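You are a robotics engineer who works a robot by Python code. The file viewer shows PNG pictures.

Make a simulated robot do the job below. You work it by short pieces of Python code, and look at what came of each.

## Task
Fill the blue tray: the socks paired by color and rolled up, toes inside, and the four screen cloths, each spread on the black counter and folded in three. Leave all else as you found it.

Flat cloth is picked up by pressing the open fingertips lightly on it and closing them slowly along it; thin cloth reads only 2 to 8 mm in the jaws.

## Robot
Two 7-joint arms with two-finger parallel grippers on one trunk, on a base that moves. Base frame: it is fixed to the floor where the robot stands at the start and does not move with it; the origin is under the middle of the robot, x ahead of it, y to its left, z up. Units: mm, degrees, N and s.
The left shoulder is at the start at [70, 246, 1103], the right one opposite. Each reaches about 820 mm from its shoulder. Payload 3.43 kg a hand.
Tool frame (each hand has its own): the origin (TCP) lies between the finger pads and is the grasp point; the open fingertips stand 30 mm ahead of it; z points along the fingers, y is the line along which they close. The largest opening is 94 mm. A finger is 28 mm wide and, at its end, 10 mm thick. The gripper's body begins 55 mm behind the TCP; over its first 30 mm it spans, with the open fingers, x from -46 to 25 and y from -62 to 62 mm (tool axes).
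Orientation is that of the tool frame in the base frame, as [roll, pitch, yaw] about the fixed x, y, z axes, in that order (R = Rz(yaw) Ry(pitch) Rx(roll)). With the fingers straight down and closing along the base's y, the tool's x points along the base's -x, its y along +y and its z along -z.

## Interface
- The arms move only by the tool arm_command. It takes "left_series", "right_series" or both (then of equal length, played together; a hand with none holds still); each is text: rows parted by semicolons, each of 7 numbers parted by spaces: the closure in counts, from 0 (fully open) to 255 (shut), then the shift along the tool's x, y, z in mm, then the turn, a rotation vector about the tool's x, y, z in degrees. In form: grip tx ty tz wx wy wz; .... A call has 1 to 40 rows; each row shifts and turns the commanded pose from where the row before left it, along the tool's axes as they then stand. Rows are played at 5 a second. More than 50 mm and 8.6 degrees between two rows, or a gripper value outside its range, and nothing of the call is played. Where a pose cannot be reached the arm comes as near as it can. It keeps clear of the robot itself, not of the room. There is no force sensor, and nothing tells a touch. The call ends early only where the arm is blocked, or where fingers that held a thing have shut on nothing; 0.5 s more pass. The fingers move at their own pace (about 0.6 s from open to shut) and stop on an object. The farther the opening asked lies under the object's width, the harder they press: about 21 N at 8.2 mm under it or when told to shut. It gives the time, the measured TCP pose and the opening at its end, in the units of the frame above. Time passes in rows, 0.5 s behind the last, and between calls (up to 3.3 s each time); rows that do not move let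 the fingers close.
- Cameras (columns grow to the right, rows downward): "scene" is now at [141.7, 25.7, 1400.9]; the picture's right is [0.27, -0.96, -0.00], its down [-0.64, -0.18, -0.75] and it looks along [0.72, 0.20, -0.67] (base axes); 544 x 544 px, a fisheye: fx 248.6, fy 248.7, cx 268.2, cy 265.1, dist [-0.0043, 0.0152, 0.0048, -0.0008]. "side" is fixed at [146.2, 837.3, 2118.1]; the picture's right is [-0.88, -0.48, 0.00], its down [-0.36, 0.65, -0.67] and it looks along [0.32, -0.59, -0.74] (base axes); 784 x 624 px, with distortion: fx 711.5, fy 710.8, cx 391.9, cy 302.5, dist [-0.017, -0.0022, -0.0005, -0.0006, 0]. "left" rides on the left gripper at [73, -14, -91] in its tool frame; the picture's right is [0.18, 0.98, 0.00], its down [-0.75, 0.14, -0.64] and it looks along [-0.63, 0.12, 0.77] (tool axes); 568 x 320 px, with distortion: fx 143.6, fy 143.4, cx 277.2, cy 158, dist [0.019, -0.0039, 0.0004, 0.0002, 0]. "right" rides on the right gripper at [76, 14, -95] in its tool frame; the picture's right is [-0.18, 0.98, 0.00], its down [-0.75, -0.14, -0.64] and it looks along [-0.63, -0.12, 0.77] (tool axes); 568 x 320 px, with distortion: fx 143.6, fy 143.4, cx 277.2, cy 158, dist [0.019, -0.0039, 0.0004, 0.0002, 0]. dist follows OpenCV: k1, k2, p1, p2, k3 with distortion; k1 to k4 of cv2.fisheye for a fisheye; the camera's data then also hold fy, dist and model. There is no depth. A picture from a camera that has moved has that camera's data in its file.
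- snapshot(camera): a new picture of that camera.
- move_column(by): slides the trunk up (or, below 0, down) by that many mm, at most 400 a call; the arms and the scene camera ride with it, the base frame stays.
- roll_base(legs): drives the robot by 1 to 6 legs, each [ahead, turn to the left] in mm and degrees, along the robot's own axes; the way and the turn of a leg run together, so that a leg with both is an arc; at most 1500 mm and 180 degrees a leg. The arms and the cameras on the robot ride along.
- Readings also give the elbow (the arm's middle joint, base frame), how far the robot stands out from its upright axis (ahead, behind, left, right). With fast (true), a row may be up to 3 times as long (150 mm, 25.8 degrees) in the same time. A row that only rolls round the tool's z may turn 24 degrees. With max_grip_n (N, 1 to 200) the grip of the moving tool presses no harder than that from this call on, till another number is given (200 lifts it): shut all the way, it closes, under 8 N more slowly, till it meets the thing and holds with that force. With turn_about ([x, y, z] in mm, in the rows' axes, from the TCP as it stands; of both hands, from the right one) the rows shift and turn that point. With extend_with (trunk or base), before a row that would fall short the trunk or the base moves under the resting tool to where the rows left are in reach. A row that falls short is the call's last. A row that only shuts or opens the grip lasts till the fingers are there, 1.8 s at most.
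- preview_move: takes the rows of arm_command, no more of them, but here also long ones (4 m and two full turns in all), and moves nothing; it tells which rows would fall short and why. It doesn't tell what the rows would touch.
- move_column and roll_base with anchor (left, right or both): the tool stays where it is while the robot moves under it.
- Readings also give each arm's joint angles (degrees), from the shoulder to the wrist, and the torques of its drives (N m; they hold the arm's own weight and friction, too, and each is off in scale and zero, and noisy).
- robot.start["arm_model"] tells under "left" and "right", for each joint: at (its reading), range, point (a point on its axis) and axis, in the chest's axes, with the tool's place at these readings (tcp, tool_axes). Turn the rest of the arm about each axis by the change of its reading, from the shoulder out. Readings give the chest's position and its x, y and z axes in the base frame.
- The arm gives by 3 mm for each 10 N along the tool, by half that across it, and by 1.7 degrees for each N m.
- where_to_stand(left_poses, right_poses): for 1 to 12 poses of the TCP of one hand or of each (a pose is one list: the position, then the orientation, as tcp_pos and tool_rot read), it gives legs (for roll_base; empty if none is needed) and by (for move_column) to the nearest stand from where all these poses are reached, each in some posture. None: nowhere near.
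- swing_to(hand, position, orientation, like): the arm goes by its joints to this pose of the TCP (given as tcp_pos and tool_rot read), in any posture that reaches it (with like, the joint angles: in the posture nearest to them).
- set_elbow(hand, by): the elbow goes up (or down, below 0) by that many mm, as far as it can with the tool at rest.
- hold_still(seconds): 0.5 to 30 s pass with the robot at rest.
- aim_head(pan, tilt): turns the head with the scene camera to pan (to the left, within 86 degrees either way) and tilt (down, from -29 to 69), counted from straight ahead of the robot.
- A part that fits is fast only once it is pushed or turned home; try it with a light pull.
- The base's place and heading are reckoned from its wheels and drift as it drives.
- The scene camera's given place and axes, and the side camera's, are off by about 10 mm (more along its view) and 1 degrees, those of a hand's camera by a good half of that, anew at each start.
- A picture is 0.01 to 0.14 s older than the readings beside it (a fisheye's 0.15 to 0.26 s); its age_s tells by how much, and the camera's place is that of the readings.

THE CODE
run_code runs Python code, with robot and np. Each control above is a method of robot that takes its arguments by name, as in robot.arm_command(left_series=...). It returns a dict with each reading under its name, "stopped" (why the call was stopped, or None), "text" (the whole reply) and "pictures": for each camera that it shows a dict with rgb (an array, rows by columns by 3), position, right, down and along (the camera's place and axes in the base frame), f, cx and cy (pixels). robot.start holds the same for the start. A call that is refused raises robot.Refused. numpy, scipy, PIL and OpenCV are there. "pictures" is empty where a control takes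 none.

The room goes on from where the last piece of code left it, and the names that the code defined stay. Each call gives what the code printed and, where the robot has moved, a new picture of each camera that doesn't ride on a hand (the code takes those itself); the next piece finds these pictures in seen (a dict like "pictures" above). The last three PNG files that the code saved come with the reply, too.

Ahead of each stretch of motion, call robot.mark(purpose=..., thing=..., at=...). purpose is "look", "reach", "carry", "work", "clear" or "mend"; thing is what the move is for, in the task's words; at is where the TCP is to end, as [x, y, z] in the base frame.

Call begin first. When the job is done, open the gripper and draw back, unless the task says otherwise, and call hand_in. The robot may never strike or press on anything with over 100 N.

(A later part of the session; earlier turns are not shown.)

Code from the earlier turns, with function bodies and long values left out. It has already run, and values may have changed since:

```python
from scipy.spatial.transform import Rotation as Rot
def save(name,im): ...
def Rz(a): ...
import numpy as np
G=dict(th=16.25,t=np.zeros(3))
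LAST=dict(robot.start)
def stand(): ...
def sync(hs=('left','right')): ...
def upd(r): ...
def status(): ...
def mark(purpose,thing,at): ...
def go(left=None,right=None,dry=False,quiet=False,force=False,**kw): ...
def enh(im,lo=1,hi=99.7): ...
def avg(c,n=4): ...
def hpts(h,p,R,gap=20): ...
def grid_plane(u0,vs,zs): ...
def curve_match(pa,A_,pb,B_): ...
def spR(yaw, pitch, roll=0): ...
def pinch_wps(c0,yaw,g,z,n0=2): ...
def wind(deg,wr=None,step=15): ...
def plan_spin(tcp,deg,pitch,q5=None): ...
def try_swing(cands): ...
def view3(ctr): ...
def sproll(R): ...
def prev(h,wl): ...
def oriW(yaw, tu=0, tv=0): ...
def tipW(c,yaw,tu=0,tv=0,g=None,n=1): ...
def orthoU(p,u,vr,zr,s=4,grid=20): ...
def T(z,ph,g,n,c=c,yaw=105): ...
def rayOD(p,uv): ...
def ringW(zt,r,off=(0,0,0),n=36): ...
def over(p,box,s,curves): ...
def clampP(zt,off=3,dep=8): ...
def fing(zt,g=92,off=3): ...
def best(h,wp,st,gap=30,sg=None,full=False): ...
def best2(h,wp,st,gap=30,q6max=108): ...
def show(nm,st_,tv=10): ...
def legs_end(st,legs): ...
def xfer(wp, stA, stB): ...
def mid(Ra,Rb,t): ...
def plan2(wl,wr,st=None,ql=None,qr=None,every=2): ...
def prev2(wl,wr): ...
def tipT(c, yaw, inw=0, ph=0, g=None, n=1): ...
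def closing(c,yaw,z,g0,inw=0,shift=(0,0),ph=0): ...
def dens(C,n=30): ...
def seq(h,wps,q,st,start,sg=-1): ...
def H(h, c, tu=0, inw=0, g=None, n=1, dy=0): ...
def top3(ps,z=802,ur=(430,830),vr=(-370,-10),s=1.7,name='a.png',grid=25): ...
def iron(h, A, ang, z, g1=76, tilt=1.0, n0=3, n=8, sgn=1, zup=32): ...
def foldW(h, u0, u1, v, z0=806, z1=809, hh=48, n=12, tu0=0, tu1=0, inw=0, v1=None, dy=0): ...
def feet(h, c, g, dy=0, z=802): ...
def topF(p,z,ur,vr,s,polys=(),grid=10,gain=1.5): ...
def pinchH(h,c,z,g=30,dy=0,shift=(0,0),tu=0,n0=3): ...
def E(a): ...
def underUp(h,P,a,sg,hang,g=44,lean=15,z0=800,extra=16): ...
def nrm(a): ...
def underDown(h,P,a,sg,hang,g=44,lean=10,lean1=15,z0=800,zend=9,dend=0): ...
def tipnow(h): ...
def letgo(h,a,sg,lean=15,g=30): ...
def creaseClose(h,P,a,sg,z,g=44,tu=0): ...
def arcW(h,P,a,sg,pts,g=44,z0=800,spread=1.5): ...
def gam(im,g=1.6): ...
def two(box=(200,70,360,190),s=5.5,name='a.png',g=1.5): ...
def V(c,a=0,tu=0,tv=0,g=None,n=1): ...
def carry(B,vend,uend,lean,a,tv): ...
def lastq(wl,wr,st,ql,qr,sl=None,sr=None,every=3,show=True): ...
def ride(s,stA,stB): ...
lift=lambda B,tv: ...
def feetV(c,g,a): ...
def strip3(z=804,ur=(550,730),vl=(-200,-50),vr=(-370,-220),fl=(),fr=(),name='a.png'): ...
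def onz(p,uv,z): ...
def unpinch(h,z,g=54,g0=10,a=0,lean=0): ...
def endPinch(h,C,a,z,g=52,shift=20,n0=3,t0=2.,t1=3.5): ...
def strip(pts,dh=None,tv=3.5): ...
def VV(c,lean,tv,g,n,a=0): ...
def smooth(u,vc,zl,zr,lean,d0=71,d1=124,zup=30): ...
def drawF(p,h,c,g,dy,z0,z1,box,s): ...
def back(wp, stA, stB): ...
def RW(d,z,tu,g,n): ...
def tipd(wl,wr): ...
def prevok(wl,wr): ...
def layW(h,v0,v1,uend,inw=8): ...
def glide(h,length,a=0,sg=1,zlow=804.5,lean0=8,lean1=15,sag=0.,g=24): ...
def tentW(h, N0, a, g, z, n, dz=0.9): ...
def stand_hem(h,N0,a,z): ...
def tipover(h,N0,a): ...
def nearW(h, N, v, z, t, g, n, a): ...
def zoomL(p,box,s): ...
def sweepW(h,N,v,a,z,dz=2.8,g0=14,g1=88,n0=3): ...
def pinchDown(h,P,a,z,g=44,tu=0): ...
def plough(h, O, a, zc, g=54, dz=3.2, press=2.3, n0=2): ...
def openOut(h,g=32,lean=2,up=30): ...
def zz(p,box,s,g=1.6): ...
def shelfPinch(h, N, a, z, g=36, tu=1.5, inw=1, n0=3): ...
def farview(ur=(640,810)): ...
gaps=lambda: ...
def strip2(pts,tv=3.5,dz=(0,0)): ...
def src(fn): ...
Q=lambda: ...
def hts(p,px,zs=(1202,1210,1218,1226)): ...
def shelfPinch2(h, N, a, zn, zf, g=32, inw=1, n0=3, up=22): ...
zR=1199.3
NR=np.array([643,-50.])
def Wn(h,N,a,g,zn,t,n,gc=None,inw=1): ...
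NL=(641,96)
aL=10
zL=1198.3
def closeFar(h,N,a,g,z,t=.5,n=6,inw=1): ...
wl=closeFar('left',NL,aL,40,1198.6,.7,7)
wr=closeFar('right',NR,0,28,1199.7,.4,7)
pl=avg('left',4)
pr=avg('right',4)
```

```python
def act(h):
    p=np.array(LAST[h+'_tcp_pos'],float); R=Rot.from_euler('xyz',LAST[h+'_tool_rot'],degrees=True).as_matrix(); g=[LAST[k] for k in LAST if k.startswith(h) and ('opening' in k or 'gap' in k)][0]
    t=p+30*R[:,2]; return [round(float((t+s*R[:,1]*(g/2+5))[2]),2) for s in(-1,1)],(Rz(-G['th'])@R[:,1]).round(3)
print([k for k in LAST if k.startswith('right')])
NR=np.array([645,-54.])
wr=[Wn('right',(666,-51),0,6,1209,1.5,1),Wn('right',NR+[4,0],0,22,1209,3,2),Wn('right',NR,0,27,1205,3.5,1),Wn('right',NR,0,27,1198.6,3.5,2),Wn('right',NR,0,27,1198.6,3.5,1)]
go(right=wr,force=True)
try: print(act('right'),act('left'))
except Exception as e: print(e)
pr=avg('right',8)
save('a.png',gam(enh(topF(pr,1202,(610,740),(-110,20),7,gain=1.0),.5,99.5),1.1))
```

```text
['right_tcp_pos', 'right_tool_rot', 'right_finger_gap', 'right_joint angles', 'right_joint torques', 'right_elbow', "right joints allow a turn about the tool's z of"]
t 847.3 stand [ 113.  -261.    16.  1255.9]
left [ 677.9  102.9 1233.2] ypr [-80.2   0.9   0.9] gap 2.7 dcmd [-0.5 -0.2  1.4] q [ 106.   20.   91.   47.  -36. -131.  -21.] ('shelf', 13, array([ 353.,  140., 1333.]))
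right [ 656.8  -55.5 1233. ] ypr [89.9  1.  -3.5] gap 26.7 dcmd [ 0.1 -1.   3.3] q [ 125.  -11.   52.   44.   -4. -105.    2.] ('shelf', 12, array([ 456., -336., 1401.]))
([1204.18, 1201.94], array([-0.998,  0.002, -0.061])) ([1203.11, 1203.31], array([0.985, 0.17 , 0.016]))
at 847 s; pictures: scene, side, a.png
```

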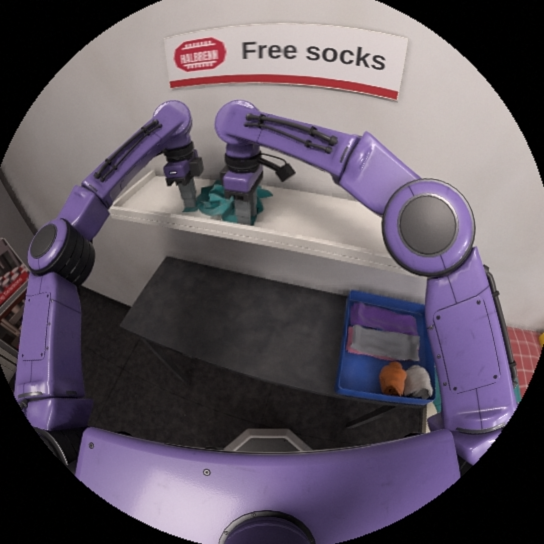

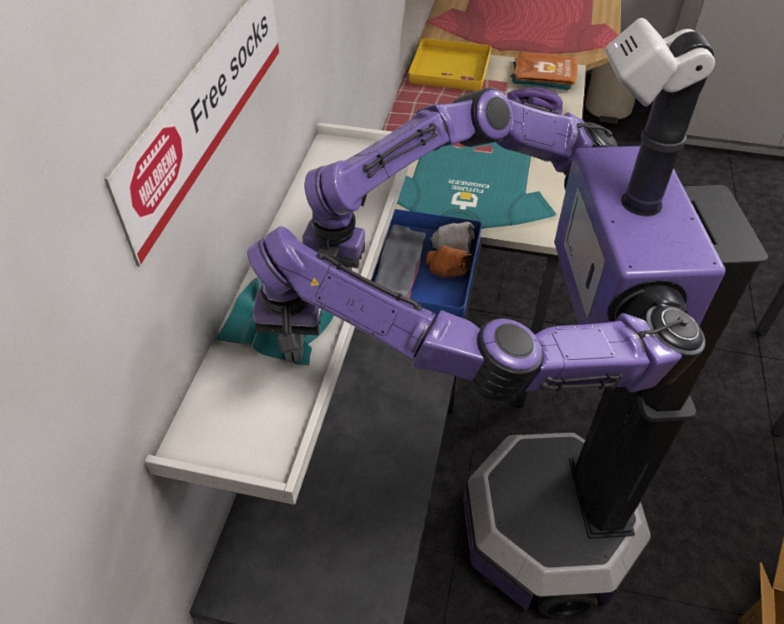

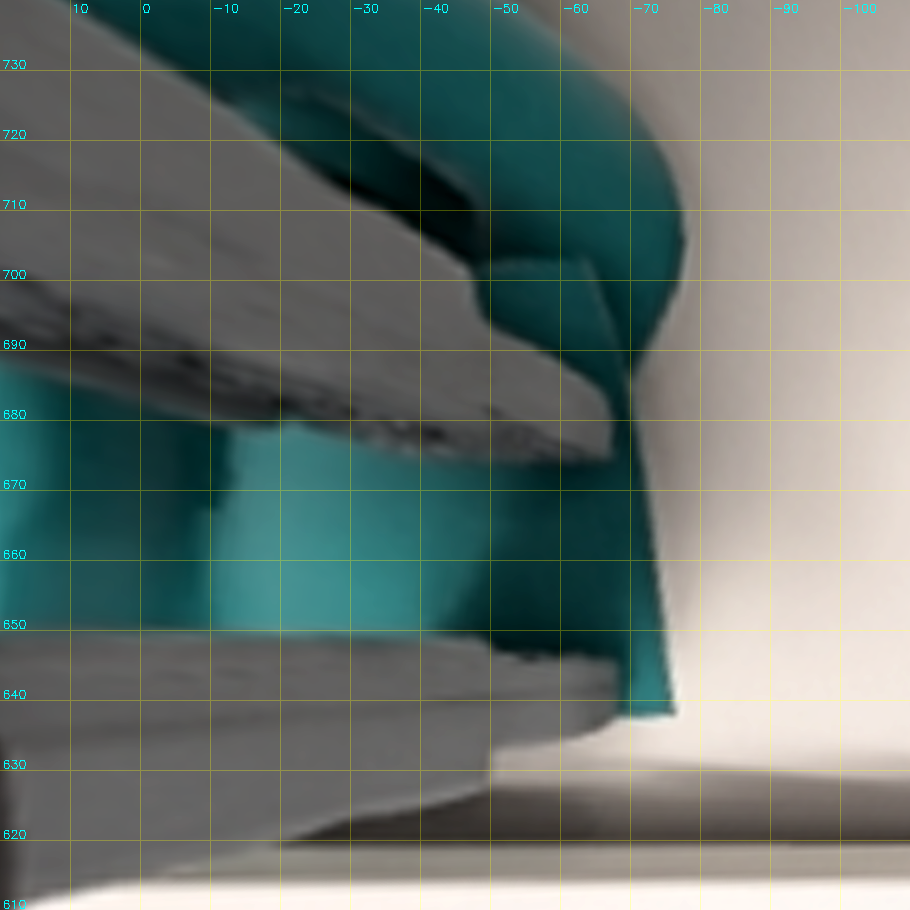

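```python
go(right=[Wn('right',NR,0,27,1198.2,1.7,1),Wn('right',NR,0,27,1198.2,1.7,1)],force=True)
print(act('right'))
```

```text
t 848.0 stand [ 113.1 -261.2   16.  1255.8]
left [ 678.   102.8 1233.1] ypr [-80.2   0.9   0.9] gap 2.7 dcmd [-0.5 -0.3  1.3] q [ 106.   20.   91.   47.  -36. -131.  -21.] ('shelf', 13, array([ 353.,  139., 1333.]))
right [ 657.6  -55.6 1232.5] ypr [89.8  1.2 -2. ] gap 27.0 dcmd [ 0.  -1.1  3.8] q [ 124.  -12.   52.   42.   -3. -107.    2.] ('shelf', 12, array([ 458., -333., 1396.]))
([1203.17, 1201.88], array([-0.999,  0.003, -0.035]))
at 848 s; pictures: scene, side
```

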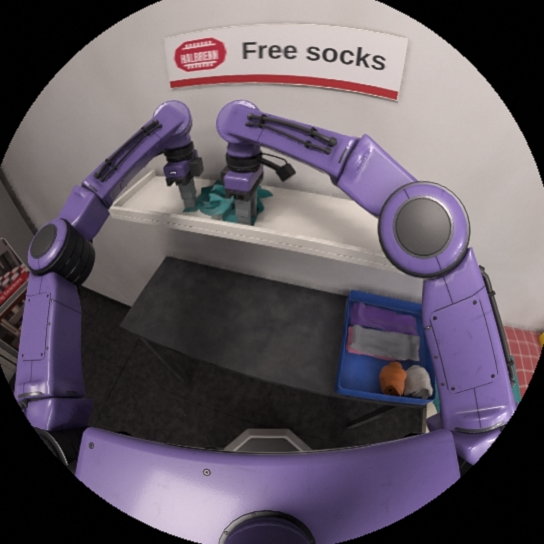

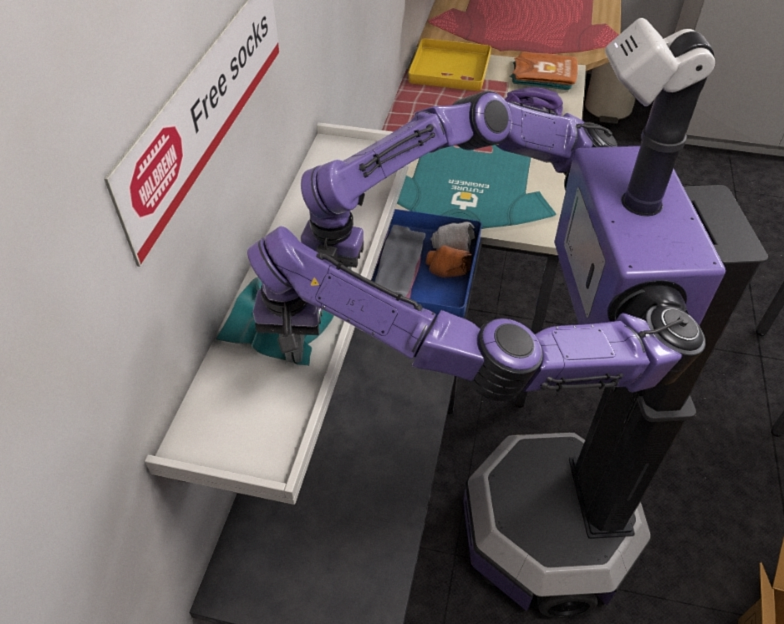

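```python
def WF(h,F,a,gg,zn,dz,n,gc=None,inw=1,lim=6):
    t=min(np.degrees(np.arcsin(dz/(gg+10))),lim); return H(h,(*(np.array(F)-E(a)*gg/2),zn+(gg/2+5)*np.sin(np.radians(t))),t,inw,gg if gc is None else gc,n,a)
FR=NR+np.array([27,0])
go(right=[WF('right',FR,0,14,1198.3,1.15,5)],force=True)
print(act('right'))
pr=avg('right',6)
save('b.png',zz(pr,(225,95,325,180),11,1.3))
```

```text
t 849.2 stand [ 112.3 -261.2   16.  1255.8]
left [ 677.3  102.9 1233.5] ypr [-80.2   0.9   0.9] gap 2.7 dcmd [-1.2 -0.2  1.7] q [ 106.   20.   91.   47.  -36. -131.  -21.] ('shelf', 13, array([ 352.,  139., 1333.]))
right [ 661.2  -55.6 1232.5] ypr [90.   0.9 -2.8] gap 13.8 dcmd [-2.4 -1.1  3.7] q [ 123.  -12.   52.   40.   -3. -108.    2.] ('shelf', 11, array([ 457., -330., 1393.]))
([1203.12, 1201.96], array([-0.999, -0.   , -0.049]))
at 849 s; pictures: scene, side, b.png
```

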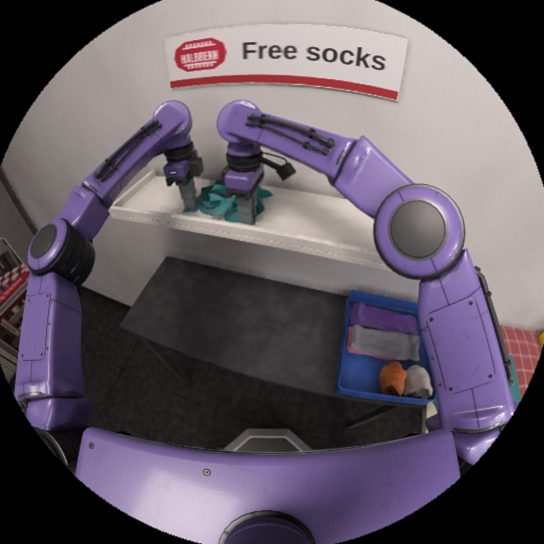

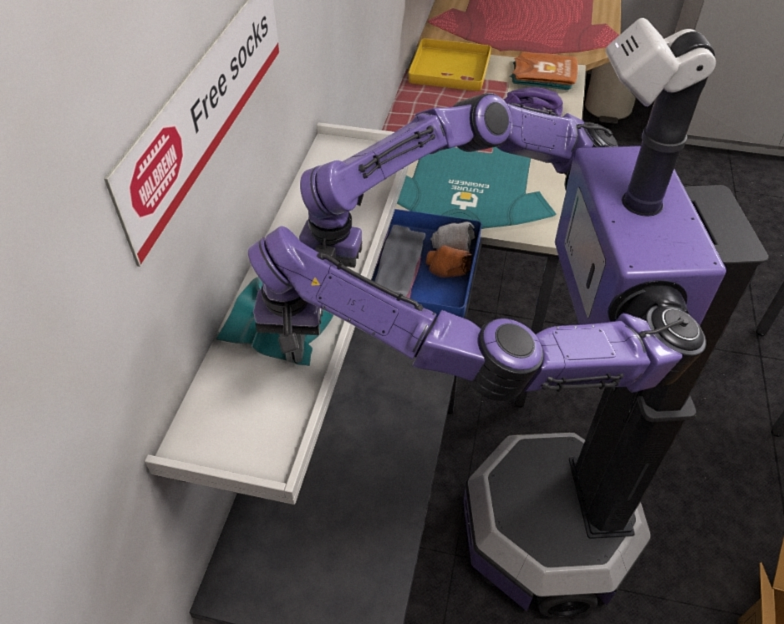

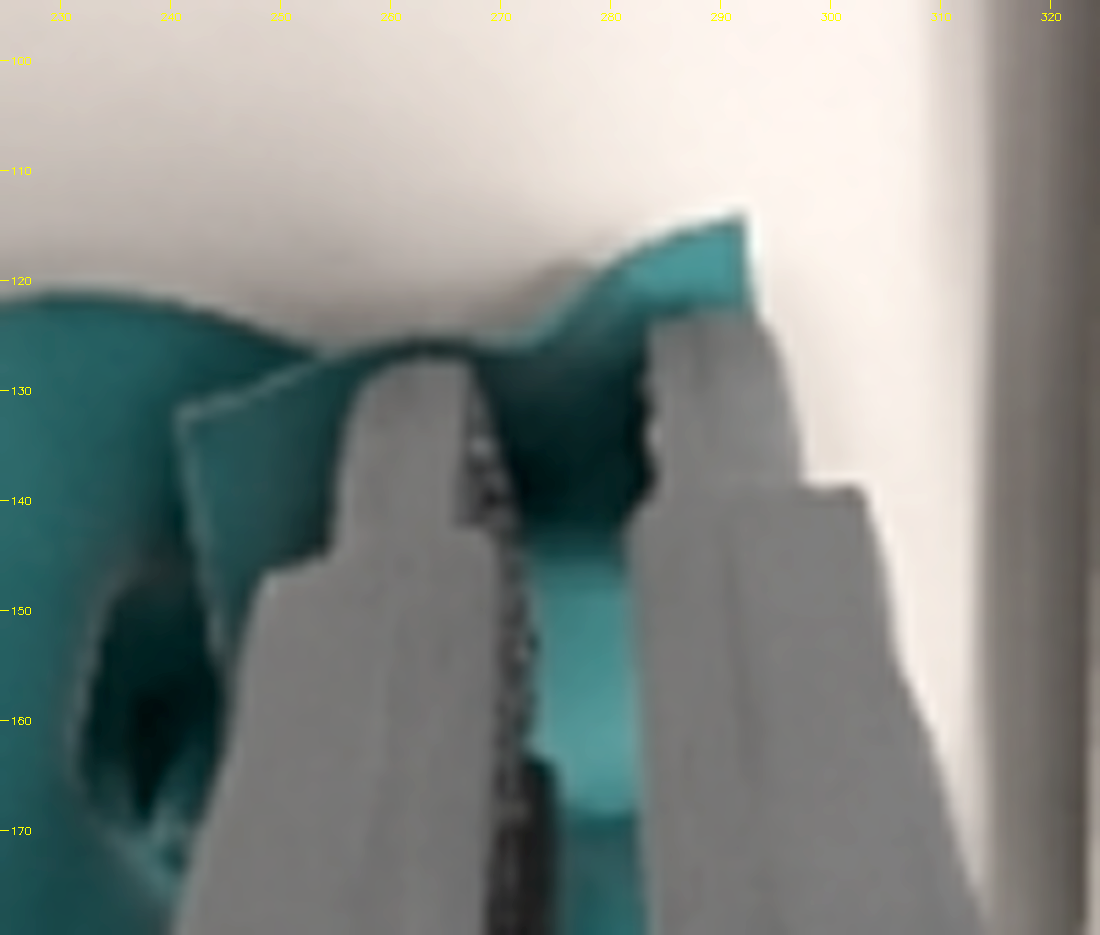

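```python
go(right=[WF('right',FR,0,7,1198.8,1.1,1,0),WF('right',FR,0,3,1199.4,.9,1,0),WF('right',FR,0,3,1199.8,.9,1,0),WF('right',FR,0,3,1202.5,.7,2,0)],force=True)
print(gaps())
pr=avg('right',6)
save('b.png',zz(pr,(225,95,325,180),11,1.3))
```

```text
t 850.7 stand [ 113.8 -260.7   16.  1255.7]
left [ 678.7  103.2 1232.8] ypr [-80.2   0.9   0.8] gap 2.7 dcmd [0.3 0.1 1. ] q [ 106.   20.   91.   47.  -36. -131.  -21.] ('shelf', 12, array([ 354.,  140., 1333.]))
right [ 669.   -55.6 1233.5] ypr [89.9  1.  -3.3] gap 1.6 dcmd [ 0.1 -1.1  0.7] q [ 123.  -13.   51.   38.   -3. -108.    1.] ('shelf', 13, array([ 458., -327., 1390.]))
[2.7, 1.6]
at 851 s; pictures: scene, side, b.png
```

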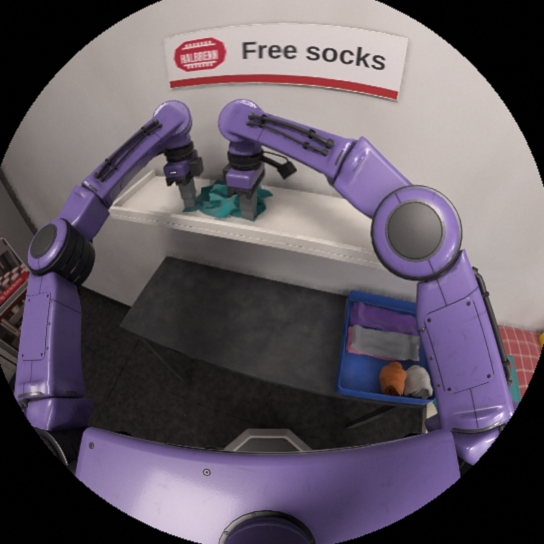

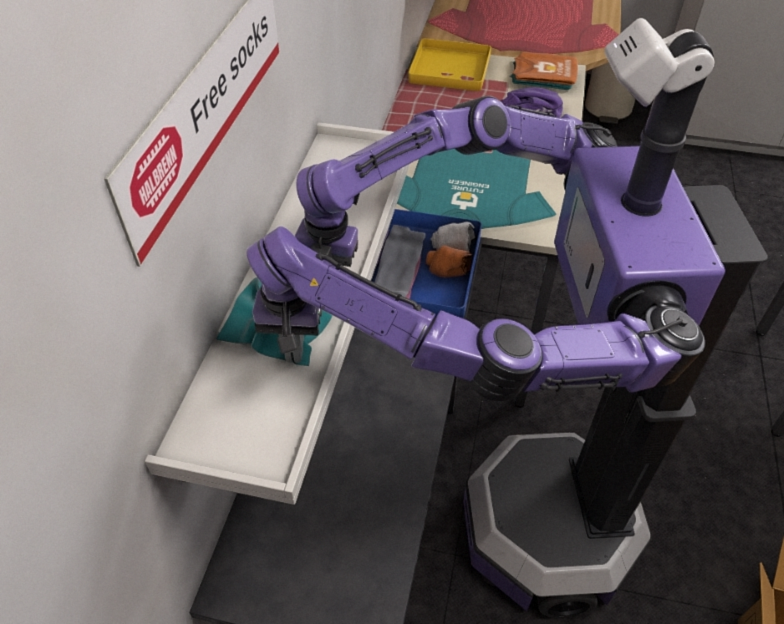

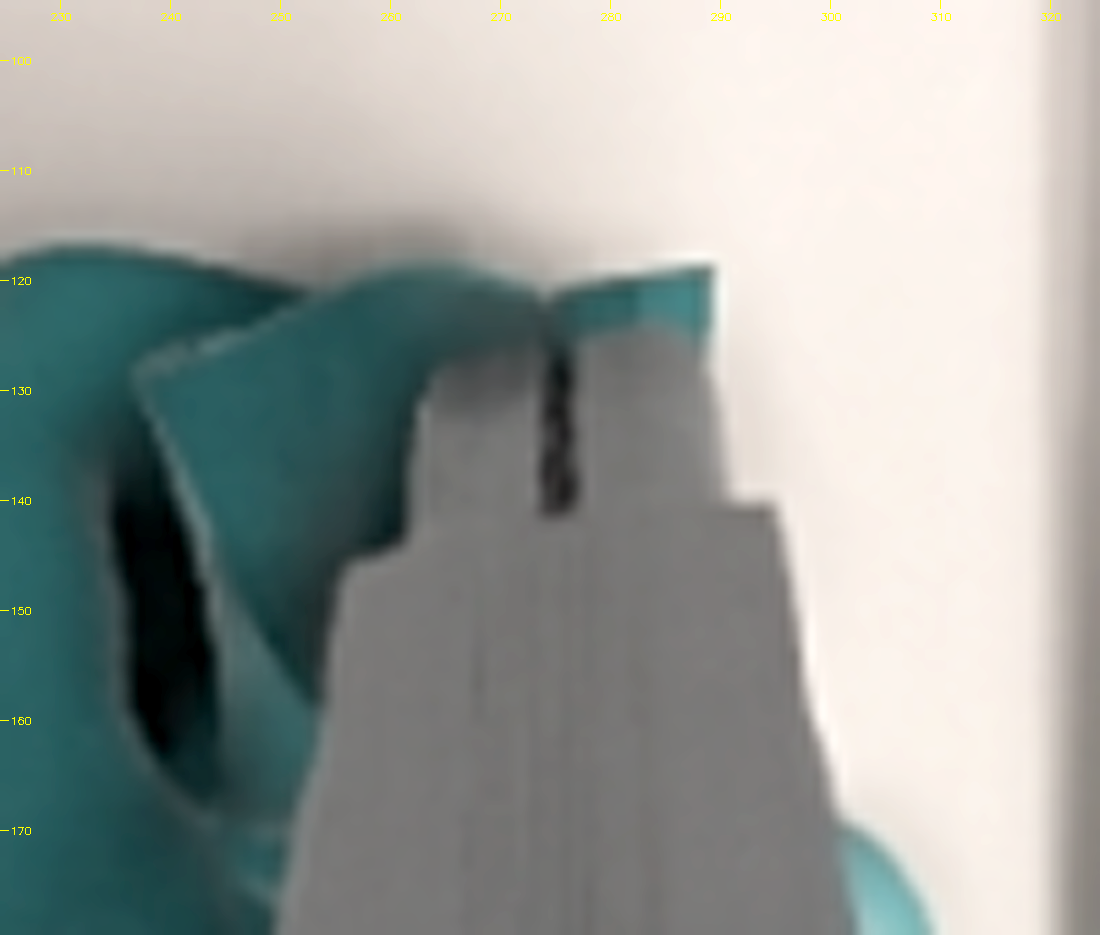

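```python
sB=stand(); sA=legs_end(sB,[[0,-16]]); print(sB,sA)
vL,vR=-100,-314
hl=back(H('left',(400,vL,1165),-19,8,0,6),sB,sA); hr=back(H('right',(400,vR,1165),-19,8,0,6),sB,sA)
print(hl[1].round(),hr[1].round())
wl=[H('left',(672,98,1244),1,2,0,4,9),H('left',(612,86,1262),2,5,0,4,8),H('left',(500,62,1262),-4,8,0,5,11),H('left',(405,22,1235),-10,8,0,5,14),hl]
wr=[H('right',(670,-68,1244),3,2,0,4,1),H('right',(622,-104,1262),2,5,0,4,4),H('right',(528,-146,1262),-4,8,0,5,9),H('right',(452,-186,1235),-10,8,0,5,14),hr]
print(tipd(wl,wr))
_=lastq(wl,wr,stand(),*Q(),every=3)
ok=prevok(wl,wr)
if ok:
    mark('carry','teal screen cloth',(410,-207,1193))
    go(left=wl[:2],right=wr[:2],force=True)
    print(gaps())
    pl=avg('left',4);pr=avg('right',4);sd=avg('side',4);sc=avg('scene',4)
    save('b.png',np.hstack([zz(pl,(215,80,375,200),5.6,1.3),zz(pr,(175,80,335,200),5.6,1.3)]))
    save('c.png',np.hstack([zz(sd,(220,240,400,390),5,1.2),zz(sc,(130,130,310,280),5,1.2)]))
```

```text
(np.float64(113.82146285647771), np.float64(-260.74728652608445), np.float64(15.997089993583955), np.float64(1255.7)) (np.float64(113.82146285647771), np.float64(-260.74728652608445), np.float64(-0.0029100064160445527), np.float64(1255.7))
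[ 353.  -21. 1193.] [ 414. -234. 1193.]
[158, 160, 163, 166, 170, 177, 184, 190, 195, 200, 204, 207, 210, 212, 213, 213, 213, 213, 214, 214, 214, 214, 214, 214]
0 [ 677.  102. 1240.] (array([ 107,   20,   90,   46,  -34, -131,  -21]), ('shelf', 20)) | [ 669.  -57. 1241.] (array([ 123,  -13,   52,   37,   -3, -110,    1]), ('shelf', 20)) 52
3 [ 671.   99. 1274.] (array([ 110,   19,   91,   43,  -29, -136,  -19]), ('rimF', 44)) | [ 668.  -69. 1274.] (array([ 125,  -11,   54,   37,   -1, -114,    2]), ('rimF', 44)) 65
6 [ 630.   92. 1290.] (array([ 112,   30,   92,   62,  -24, -136,  -11]), ('rimF', 41)) | [ 636.  -97. 1290.] (array([ 134,    0,   57,   58,   -4, -105,    1]), ('rimF', 41)) 100
9 [ 569.   81. 1292.] (array([ 116,   41,   89,   80,  -17, -135,   -3]), ('rimF', 52)) | [ 587. -124. 1292.] (array([141,   9,  58,  76,  -3, -99,   1]), ('rimF', 43)) 125
12 [ 501.   66. 1292.] (array([ 122,   50,   86,   95,   -9, -134,    6]), ('rimF', 104)) | [ 531. -150. 1292.] (array([146,  17,  59,  91,  -1, -95,   1]), ('rimF', 78)) 143
15 [ 441.   44. 1279.] (array([ 126,   57,   83,  109,   -4, -131,   13]), ('rimF', 147)) | [ 483. -173. 1279.] (array([148,  22,  62, 102,   0, -94,   3]), ('rimF', 116)) 147
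18 [ 397.   19. 1254.] (array([ 125,   61,   84,  119,   -3, -127,   18]), ('rimF', 160)) | [ 448. -197. 1254.] (array([151,  26,  60, 111,   2, -90,   0]), ('rimF', 112)) 148
21 [ 365.   -9. 1212.] (array([ 118,   63,   87,  128,   -7, -121,   22]), ('rimF', 170)) | [ 424. -223. 1212.] (array([148,  31,  58, 121,  -1, -86,  -1]), ('rimF', 109)) 148
23 [ 353.  -21. 1193.] (array([ 116,   63,   85,  131,   -9, -117,   21]), ('rimF', 173)) | [ 414. -234. 1193.] (array([147,  32,  57, 124,  -2, -84,  -2]), ('rimF', 108)) 148
every row is in reach
t 852.9 stand [ 113.7 -260.8   16.  1255.8]
left [ 610.4   88.5 1292.9] ypr [-82.    4.9   2.2] gap 2.7 dcmd [-0.2  0.   1. ] q [ 113.   34.   92.   69.  -23. -135.   -9.] ('rimF', 45, array([ 302.,  192., 1358.]))
right [ 621.4 -107.  1292.3] ypr [93.8  4.7 -2. ] gap 1.6 dcmd [ 0.3 -0.4  0.4] q [ 136.    4.   58.   65.   -4. -103.    2.] ('rimF', 43, array([ 450., -414., 1456.]))
[2.7, 1.6]
at 853 s; pictures: scene, side, b.png, c.png
```

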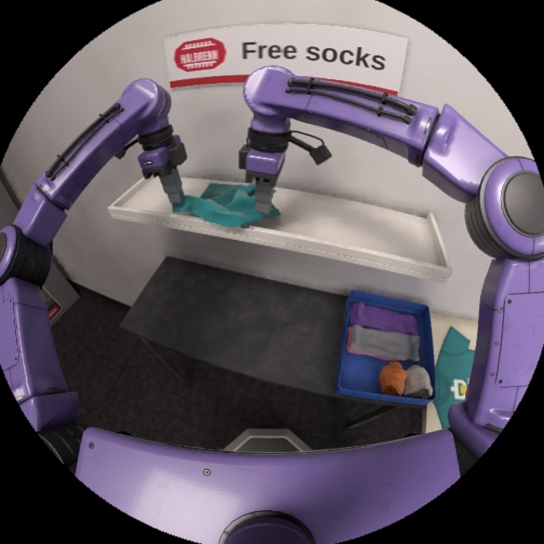

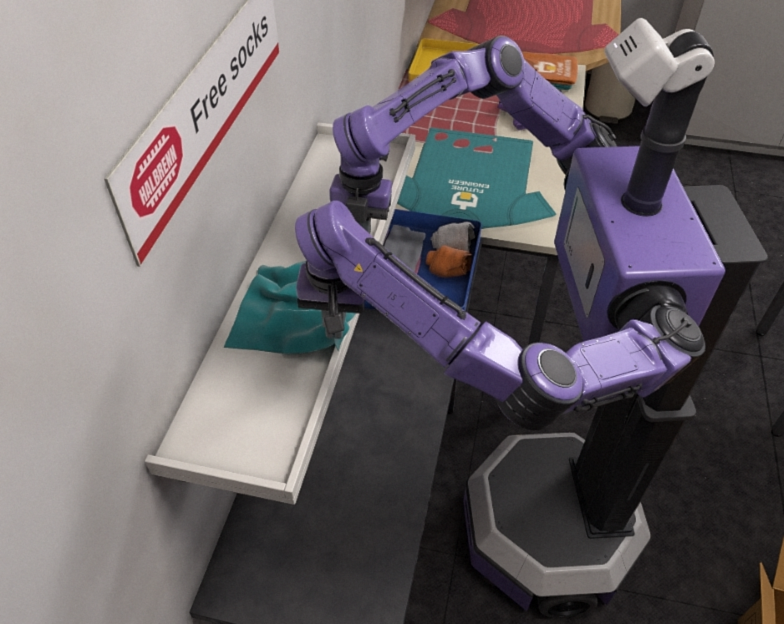

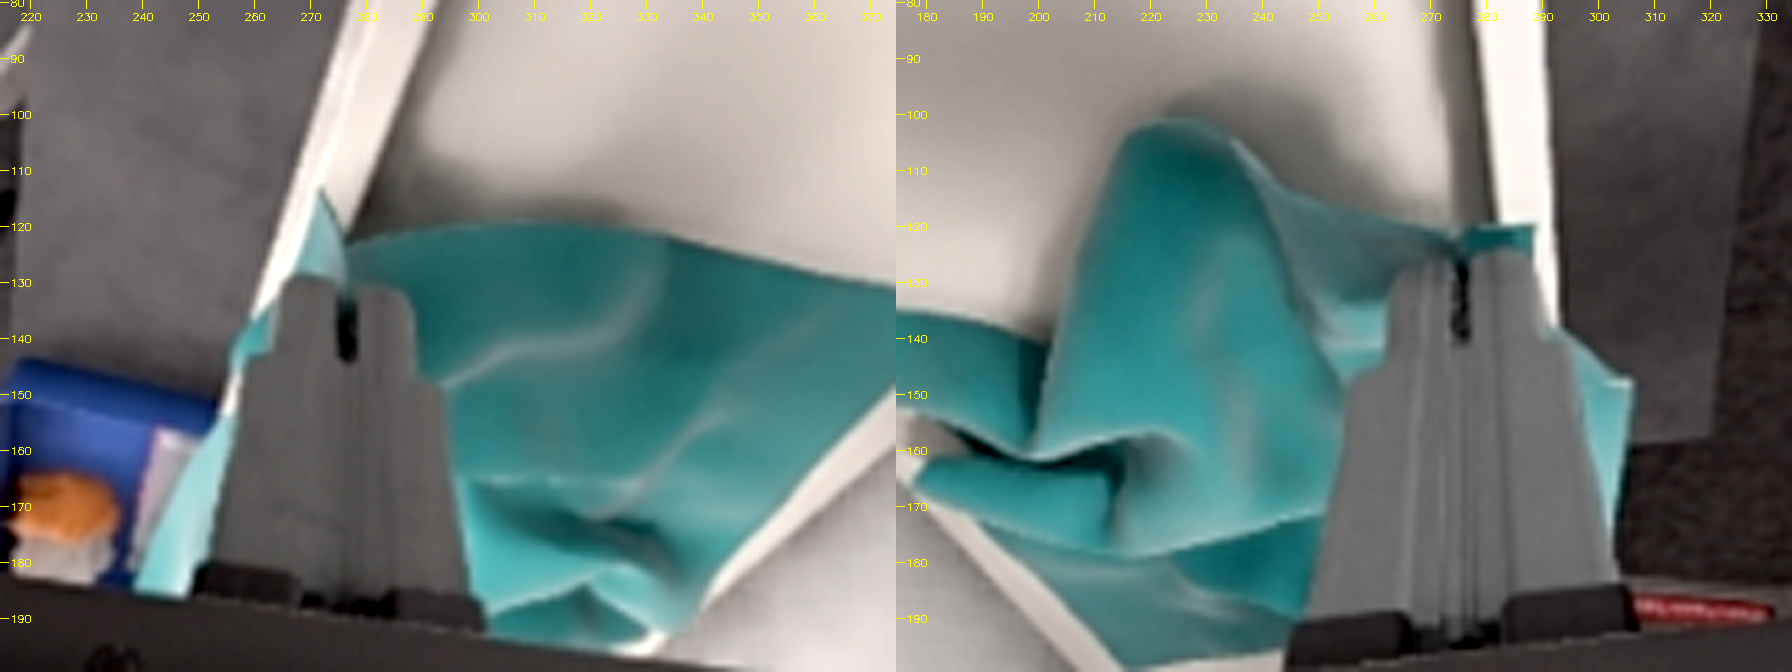

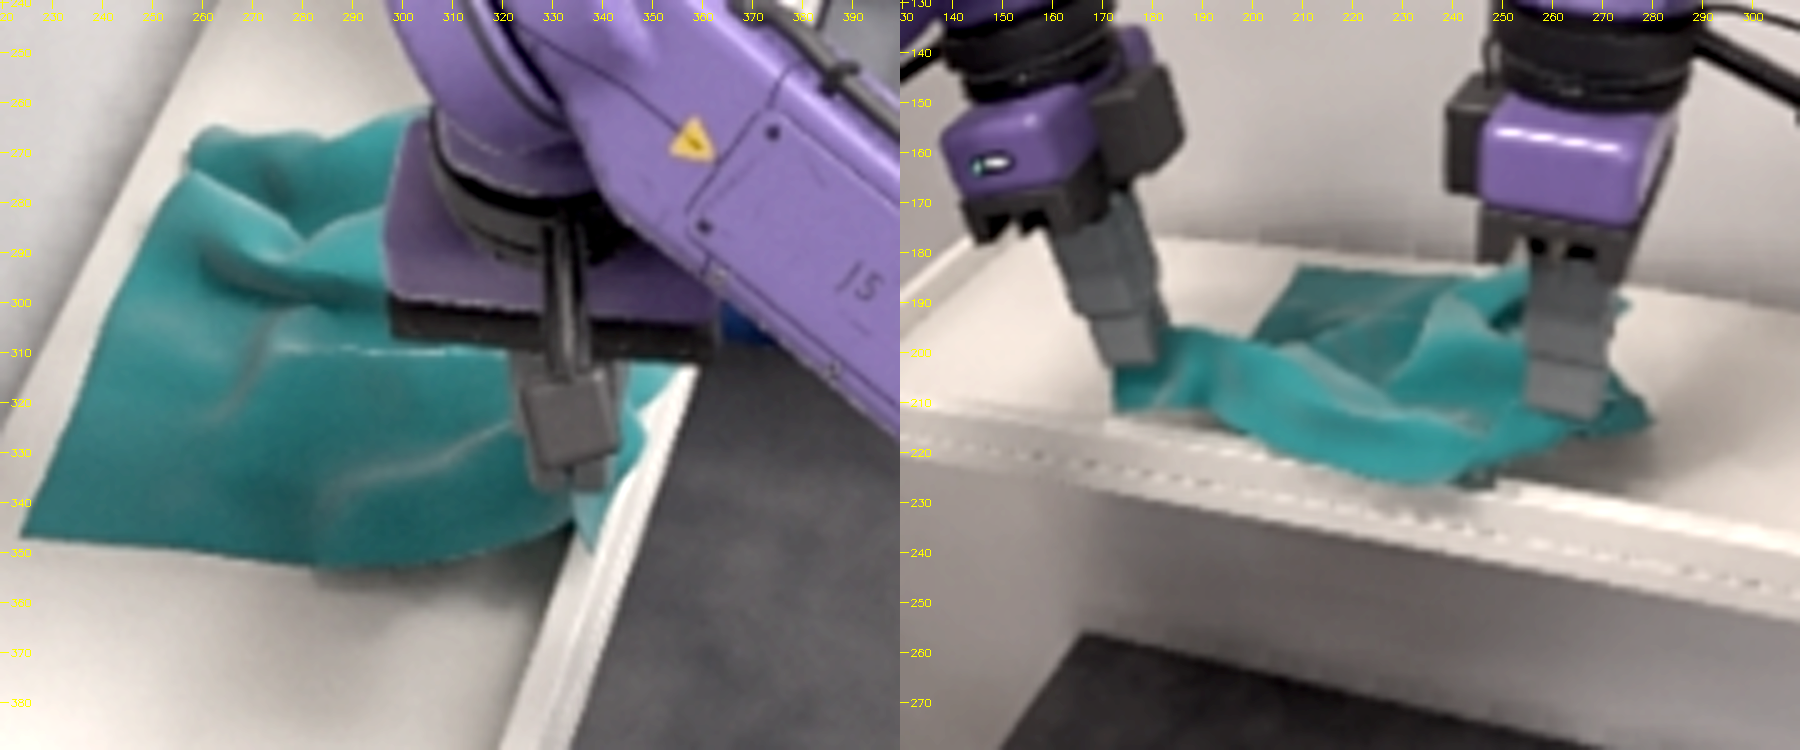

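```python
wl,wr=wl[2:],wr[2:]
assert prevok(wl,wr)
go(left=wl,right=wr,force=True)
print(gaps())
assert min(gaps())>1
r=upd(robot.roll_base(legs=[[0,-16]])); print(r.get('stopped')); sync()
r=upd(robot.move_column(by=-210)); print(r.get('stopped')); sync(); status()
pl=avg('left',4);pr=avg('right',4);sd=avg('side',4);sc=avg('scene',4)
save('b.png',np.hstack([zz(pl,(200,60,380,200),5,1.2),zz(pr,(170,60,350,200),5,1.2)]))
save('c.png',np.hstack([zz(sd,(330,280,510,430),5,1.2),zz(sc,(160,250,340,400),5,1.2)]))
```

```text
every row is in reach
t 856.8 stand [ 113.5 -261.1   16.  1254.4]
left [ 352.8  -20.6 1193.3] ypr [-73.9   7.9 -18.8] gap 2.4 dcmd [0.  0.  0.2] q [ 120.   63.   82.  131.   -9. -116.   20.] ('rimF', 173, array([ 179.,  268., 1330.]))
right [ 414.2 -235.5 1194.4] ypr [105.8   7.9  18.7] gap 1.6 dcmd [ 0.1 -1.1  1.3] q [144.  34.  60. 124.  -4. -86.   1.] ('rimF', 109, array([ 442., -568., 1453.]))
[2.4, 1.6]
None
None
t 861.9 stand [ 1.1340e+02 -2.6100e+02  1.0000e-01  1.0446e+03]
left [409.6 -95.4 984.2] ypr [-89.7   7.9 -18.9] gap 2.4 dcmd [0. 0. 0.] q [ 120.   63.   82.  131.   -8. -116.   20.] ('rimF', 82, array([ 322.,  230., 1121.]))
right [ 409.6 -318.9  984.5] ypr [90.   7.8 18.7] gap 1.6 dcmd [0. 0. 0.] q [144.  34.  60. 124.  -4. -86.   1.] ('rimF', 82, array([ 345., -646., 1243.]))
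at 863 s; pictures: scene, side, b.png, c.png
```

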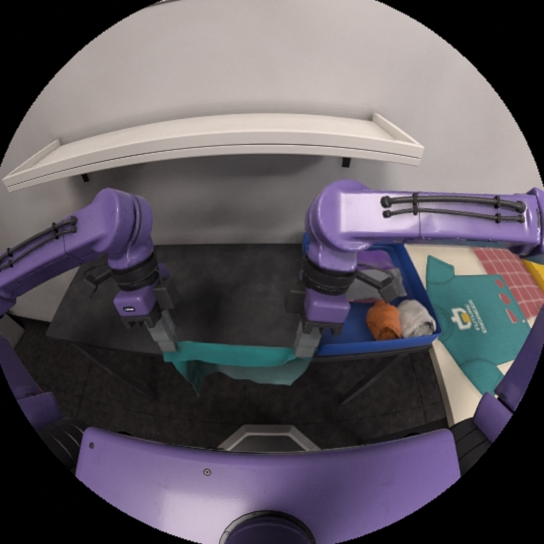

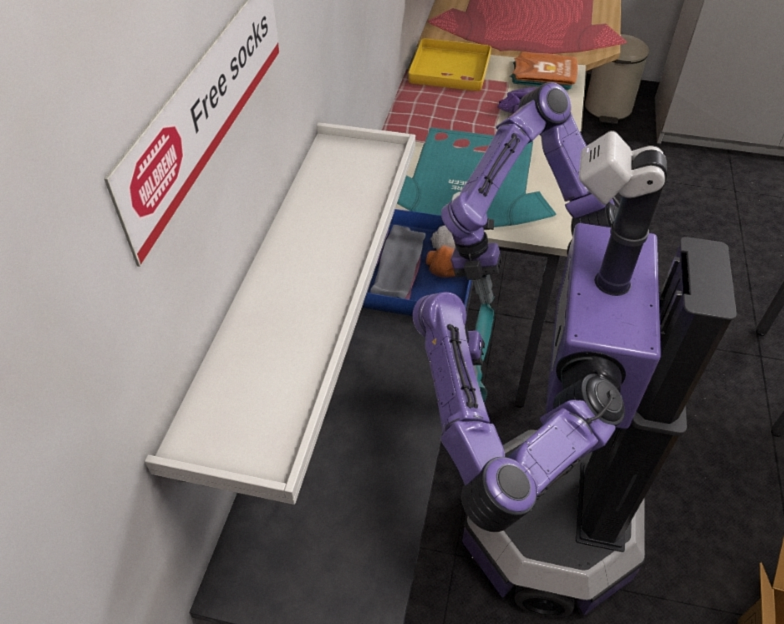

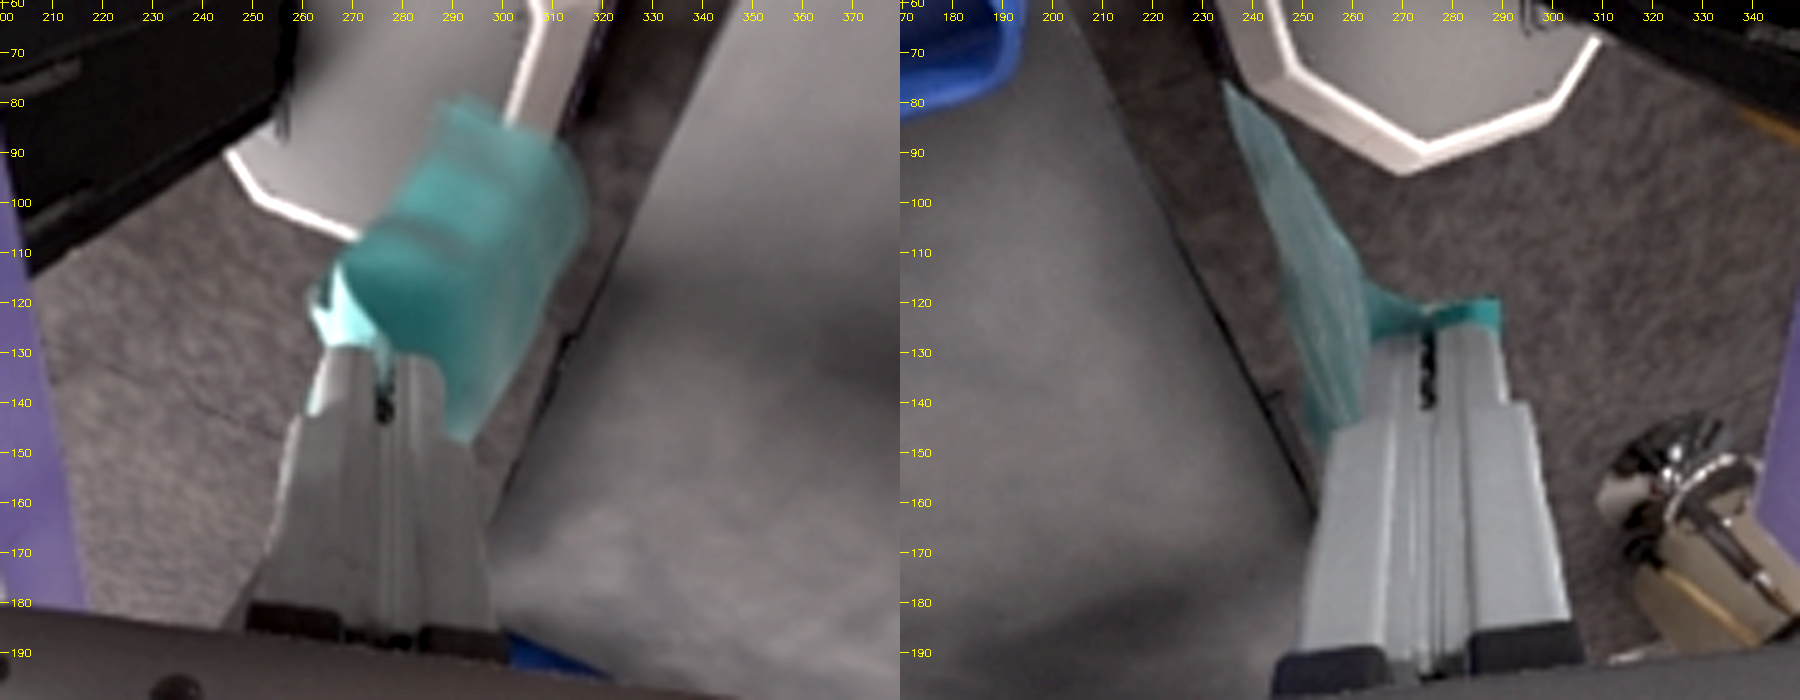

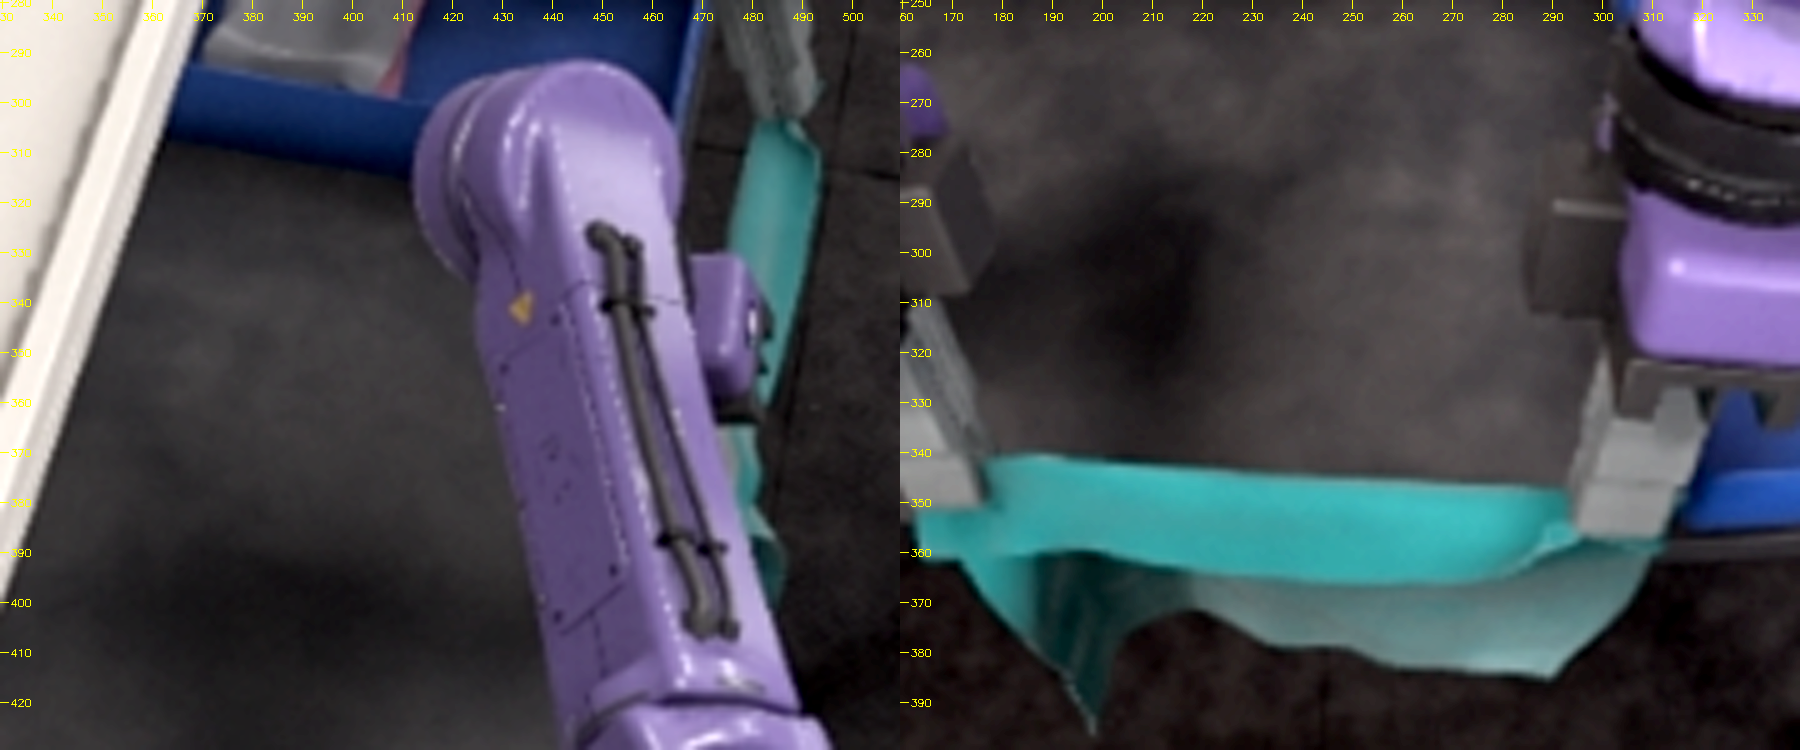

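```python
wl=[H('left',(400,-82,930),-20,8,0,4),H('left',(415,-65,888),-22,8,0,4),H('left',(480,-68,838),-22,8,0,5),H('left',(560,-72,818),-14,4.8,0,5),H('left',(644,-74,811),0,1.6,0,5),H('left',(694,-74,808.5),8,0,0,5)]
wr=[H('right',(400,-297,946),-20,8,0,4),H('right',(422,-279,906),-22,8,0,4),H('right',(502,-282,846),-20,8,0,5),H('right',(588,-286,818),-11,4.8,0,5),H('right',(674,-288,811),1,1.6,0,5),H('right',(724,-288,808.5),8,0,0,5)]
print(tipd(wl,wr))
_=lastq(wl,wr,stand(),*Q(),every=4)
assert prevok(wl,wr)
mark('work','teal screen cloth, spread on the black counter',(705,-181,838))
go(left=wl,right=wr,force=True)
pl=avg('left',4); pr=avg('right',4); sc=avg('scene',6)
top3((pl,sc,pr),802,(430,780),(-350,10),s=1.7)
two((190,60,370,200),5,'b.png',1.2)
```

```text
[215, 215, 215, 216, 216, 215, 215, 215, 215, 215, 215, 215, 215, 216, 216, 216, 216, 216, 216, 216, 216, 216, 216, 216, 216, 216, 216, 216]
0 [410. -92. 980.] (array([ 119,   63,   82,  131,   -9, -116,   20]), ('rimF', 81)) | [ 410. -316.  983.] (array([143,  33,  60, 123,  -4, -86,   2]), ('rimF', 81)) 149
4 [412. -73. 949.] (array([ 113,   68,   82,  133,  -14, -116,   17]), ('rimF', 85)) | [ 412. -296.  967.] (array([140,  29,  61, 121,  -5, -83,   1]), ('rimF', 78)) 150
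8 [434. -61. 905.] (array([ 108,   68,   77,  129,  -22, -113,   10]), ('rimF', 88)) | [ 444. -283.  922.] (array([131,  25,  59, 115, -12, -80,  -2]), ('rimF', 70)) 149
12 [491. -64. 866.] (array([ 102,   60,   76,  117,  -29, -109,    1]), ('top', 89)) | [ 512. -286.  874.] (array([121,  21,  57, 102, -18, -81,  -8]), ('trayL', 58)) 149
16 [552. -68. 849.] (array([  96,   53,   81,  107,  -37, -109,   -1]), ('top', 83)) | [ 577. -288.  850.] (array([117,  17,  56,  91, -24, -81, -11]), ('trayL', 50)) 139
20 [616. -72. 843.] (array([  93,   47,   84,   98,  -49, -106,   -6]), ('top', 90)) | [ 645. -289.  843.] (array([114,  11,  55,  80, -31, -80, -14]), ('trayL', 53)) 121
24 [667. -74. 840.] (array([  93,   43,   84,   92,  -59, -100,  -10]), ('top', 90)) | [ 696. -289.  840.] (array([111,   8,  55,  70, -38, -78, -16]), ('trayL', 54)) 107
27 [690. -74. 838.] (array([ 92,  41,  84,  90, -65, -97, -12]), ('top', 84)) | [ 720. -288.  838.] (array([110,   5,  53,  66, -41, -76, -18]), ('trayL', 52)) 100
every row is in reach
t 869.7 stand [ 1.1360e+02 -2.6100e+02  1.0000e-01  1.0443e+03]
left [689.8 -73.6 838.4] ypr [-90.2   0.2   8. ] gap 2.4 dcmd [-0.   0.4  0.2] q [ 95.  41.  80.  90. -64. -94. -13.] ('top', 84, array([ 419.,  155., 1061.]))
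right [ 720.  -288.   838.2] ypr [90.2 -0.  -8.1] gap 1.6 dcmd [ 0.2  0.  -0. ] q [113.   3.  48.  66. -36. -72. -21.] ('trayL', 53, array([ 459., -500., 1140.]))
at 870 s; pictures: scene, side, a.png, b.png
```

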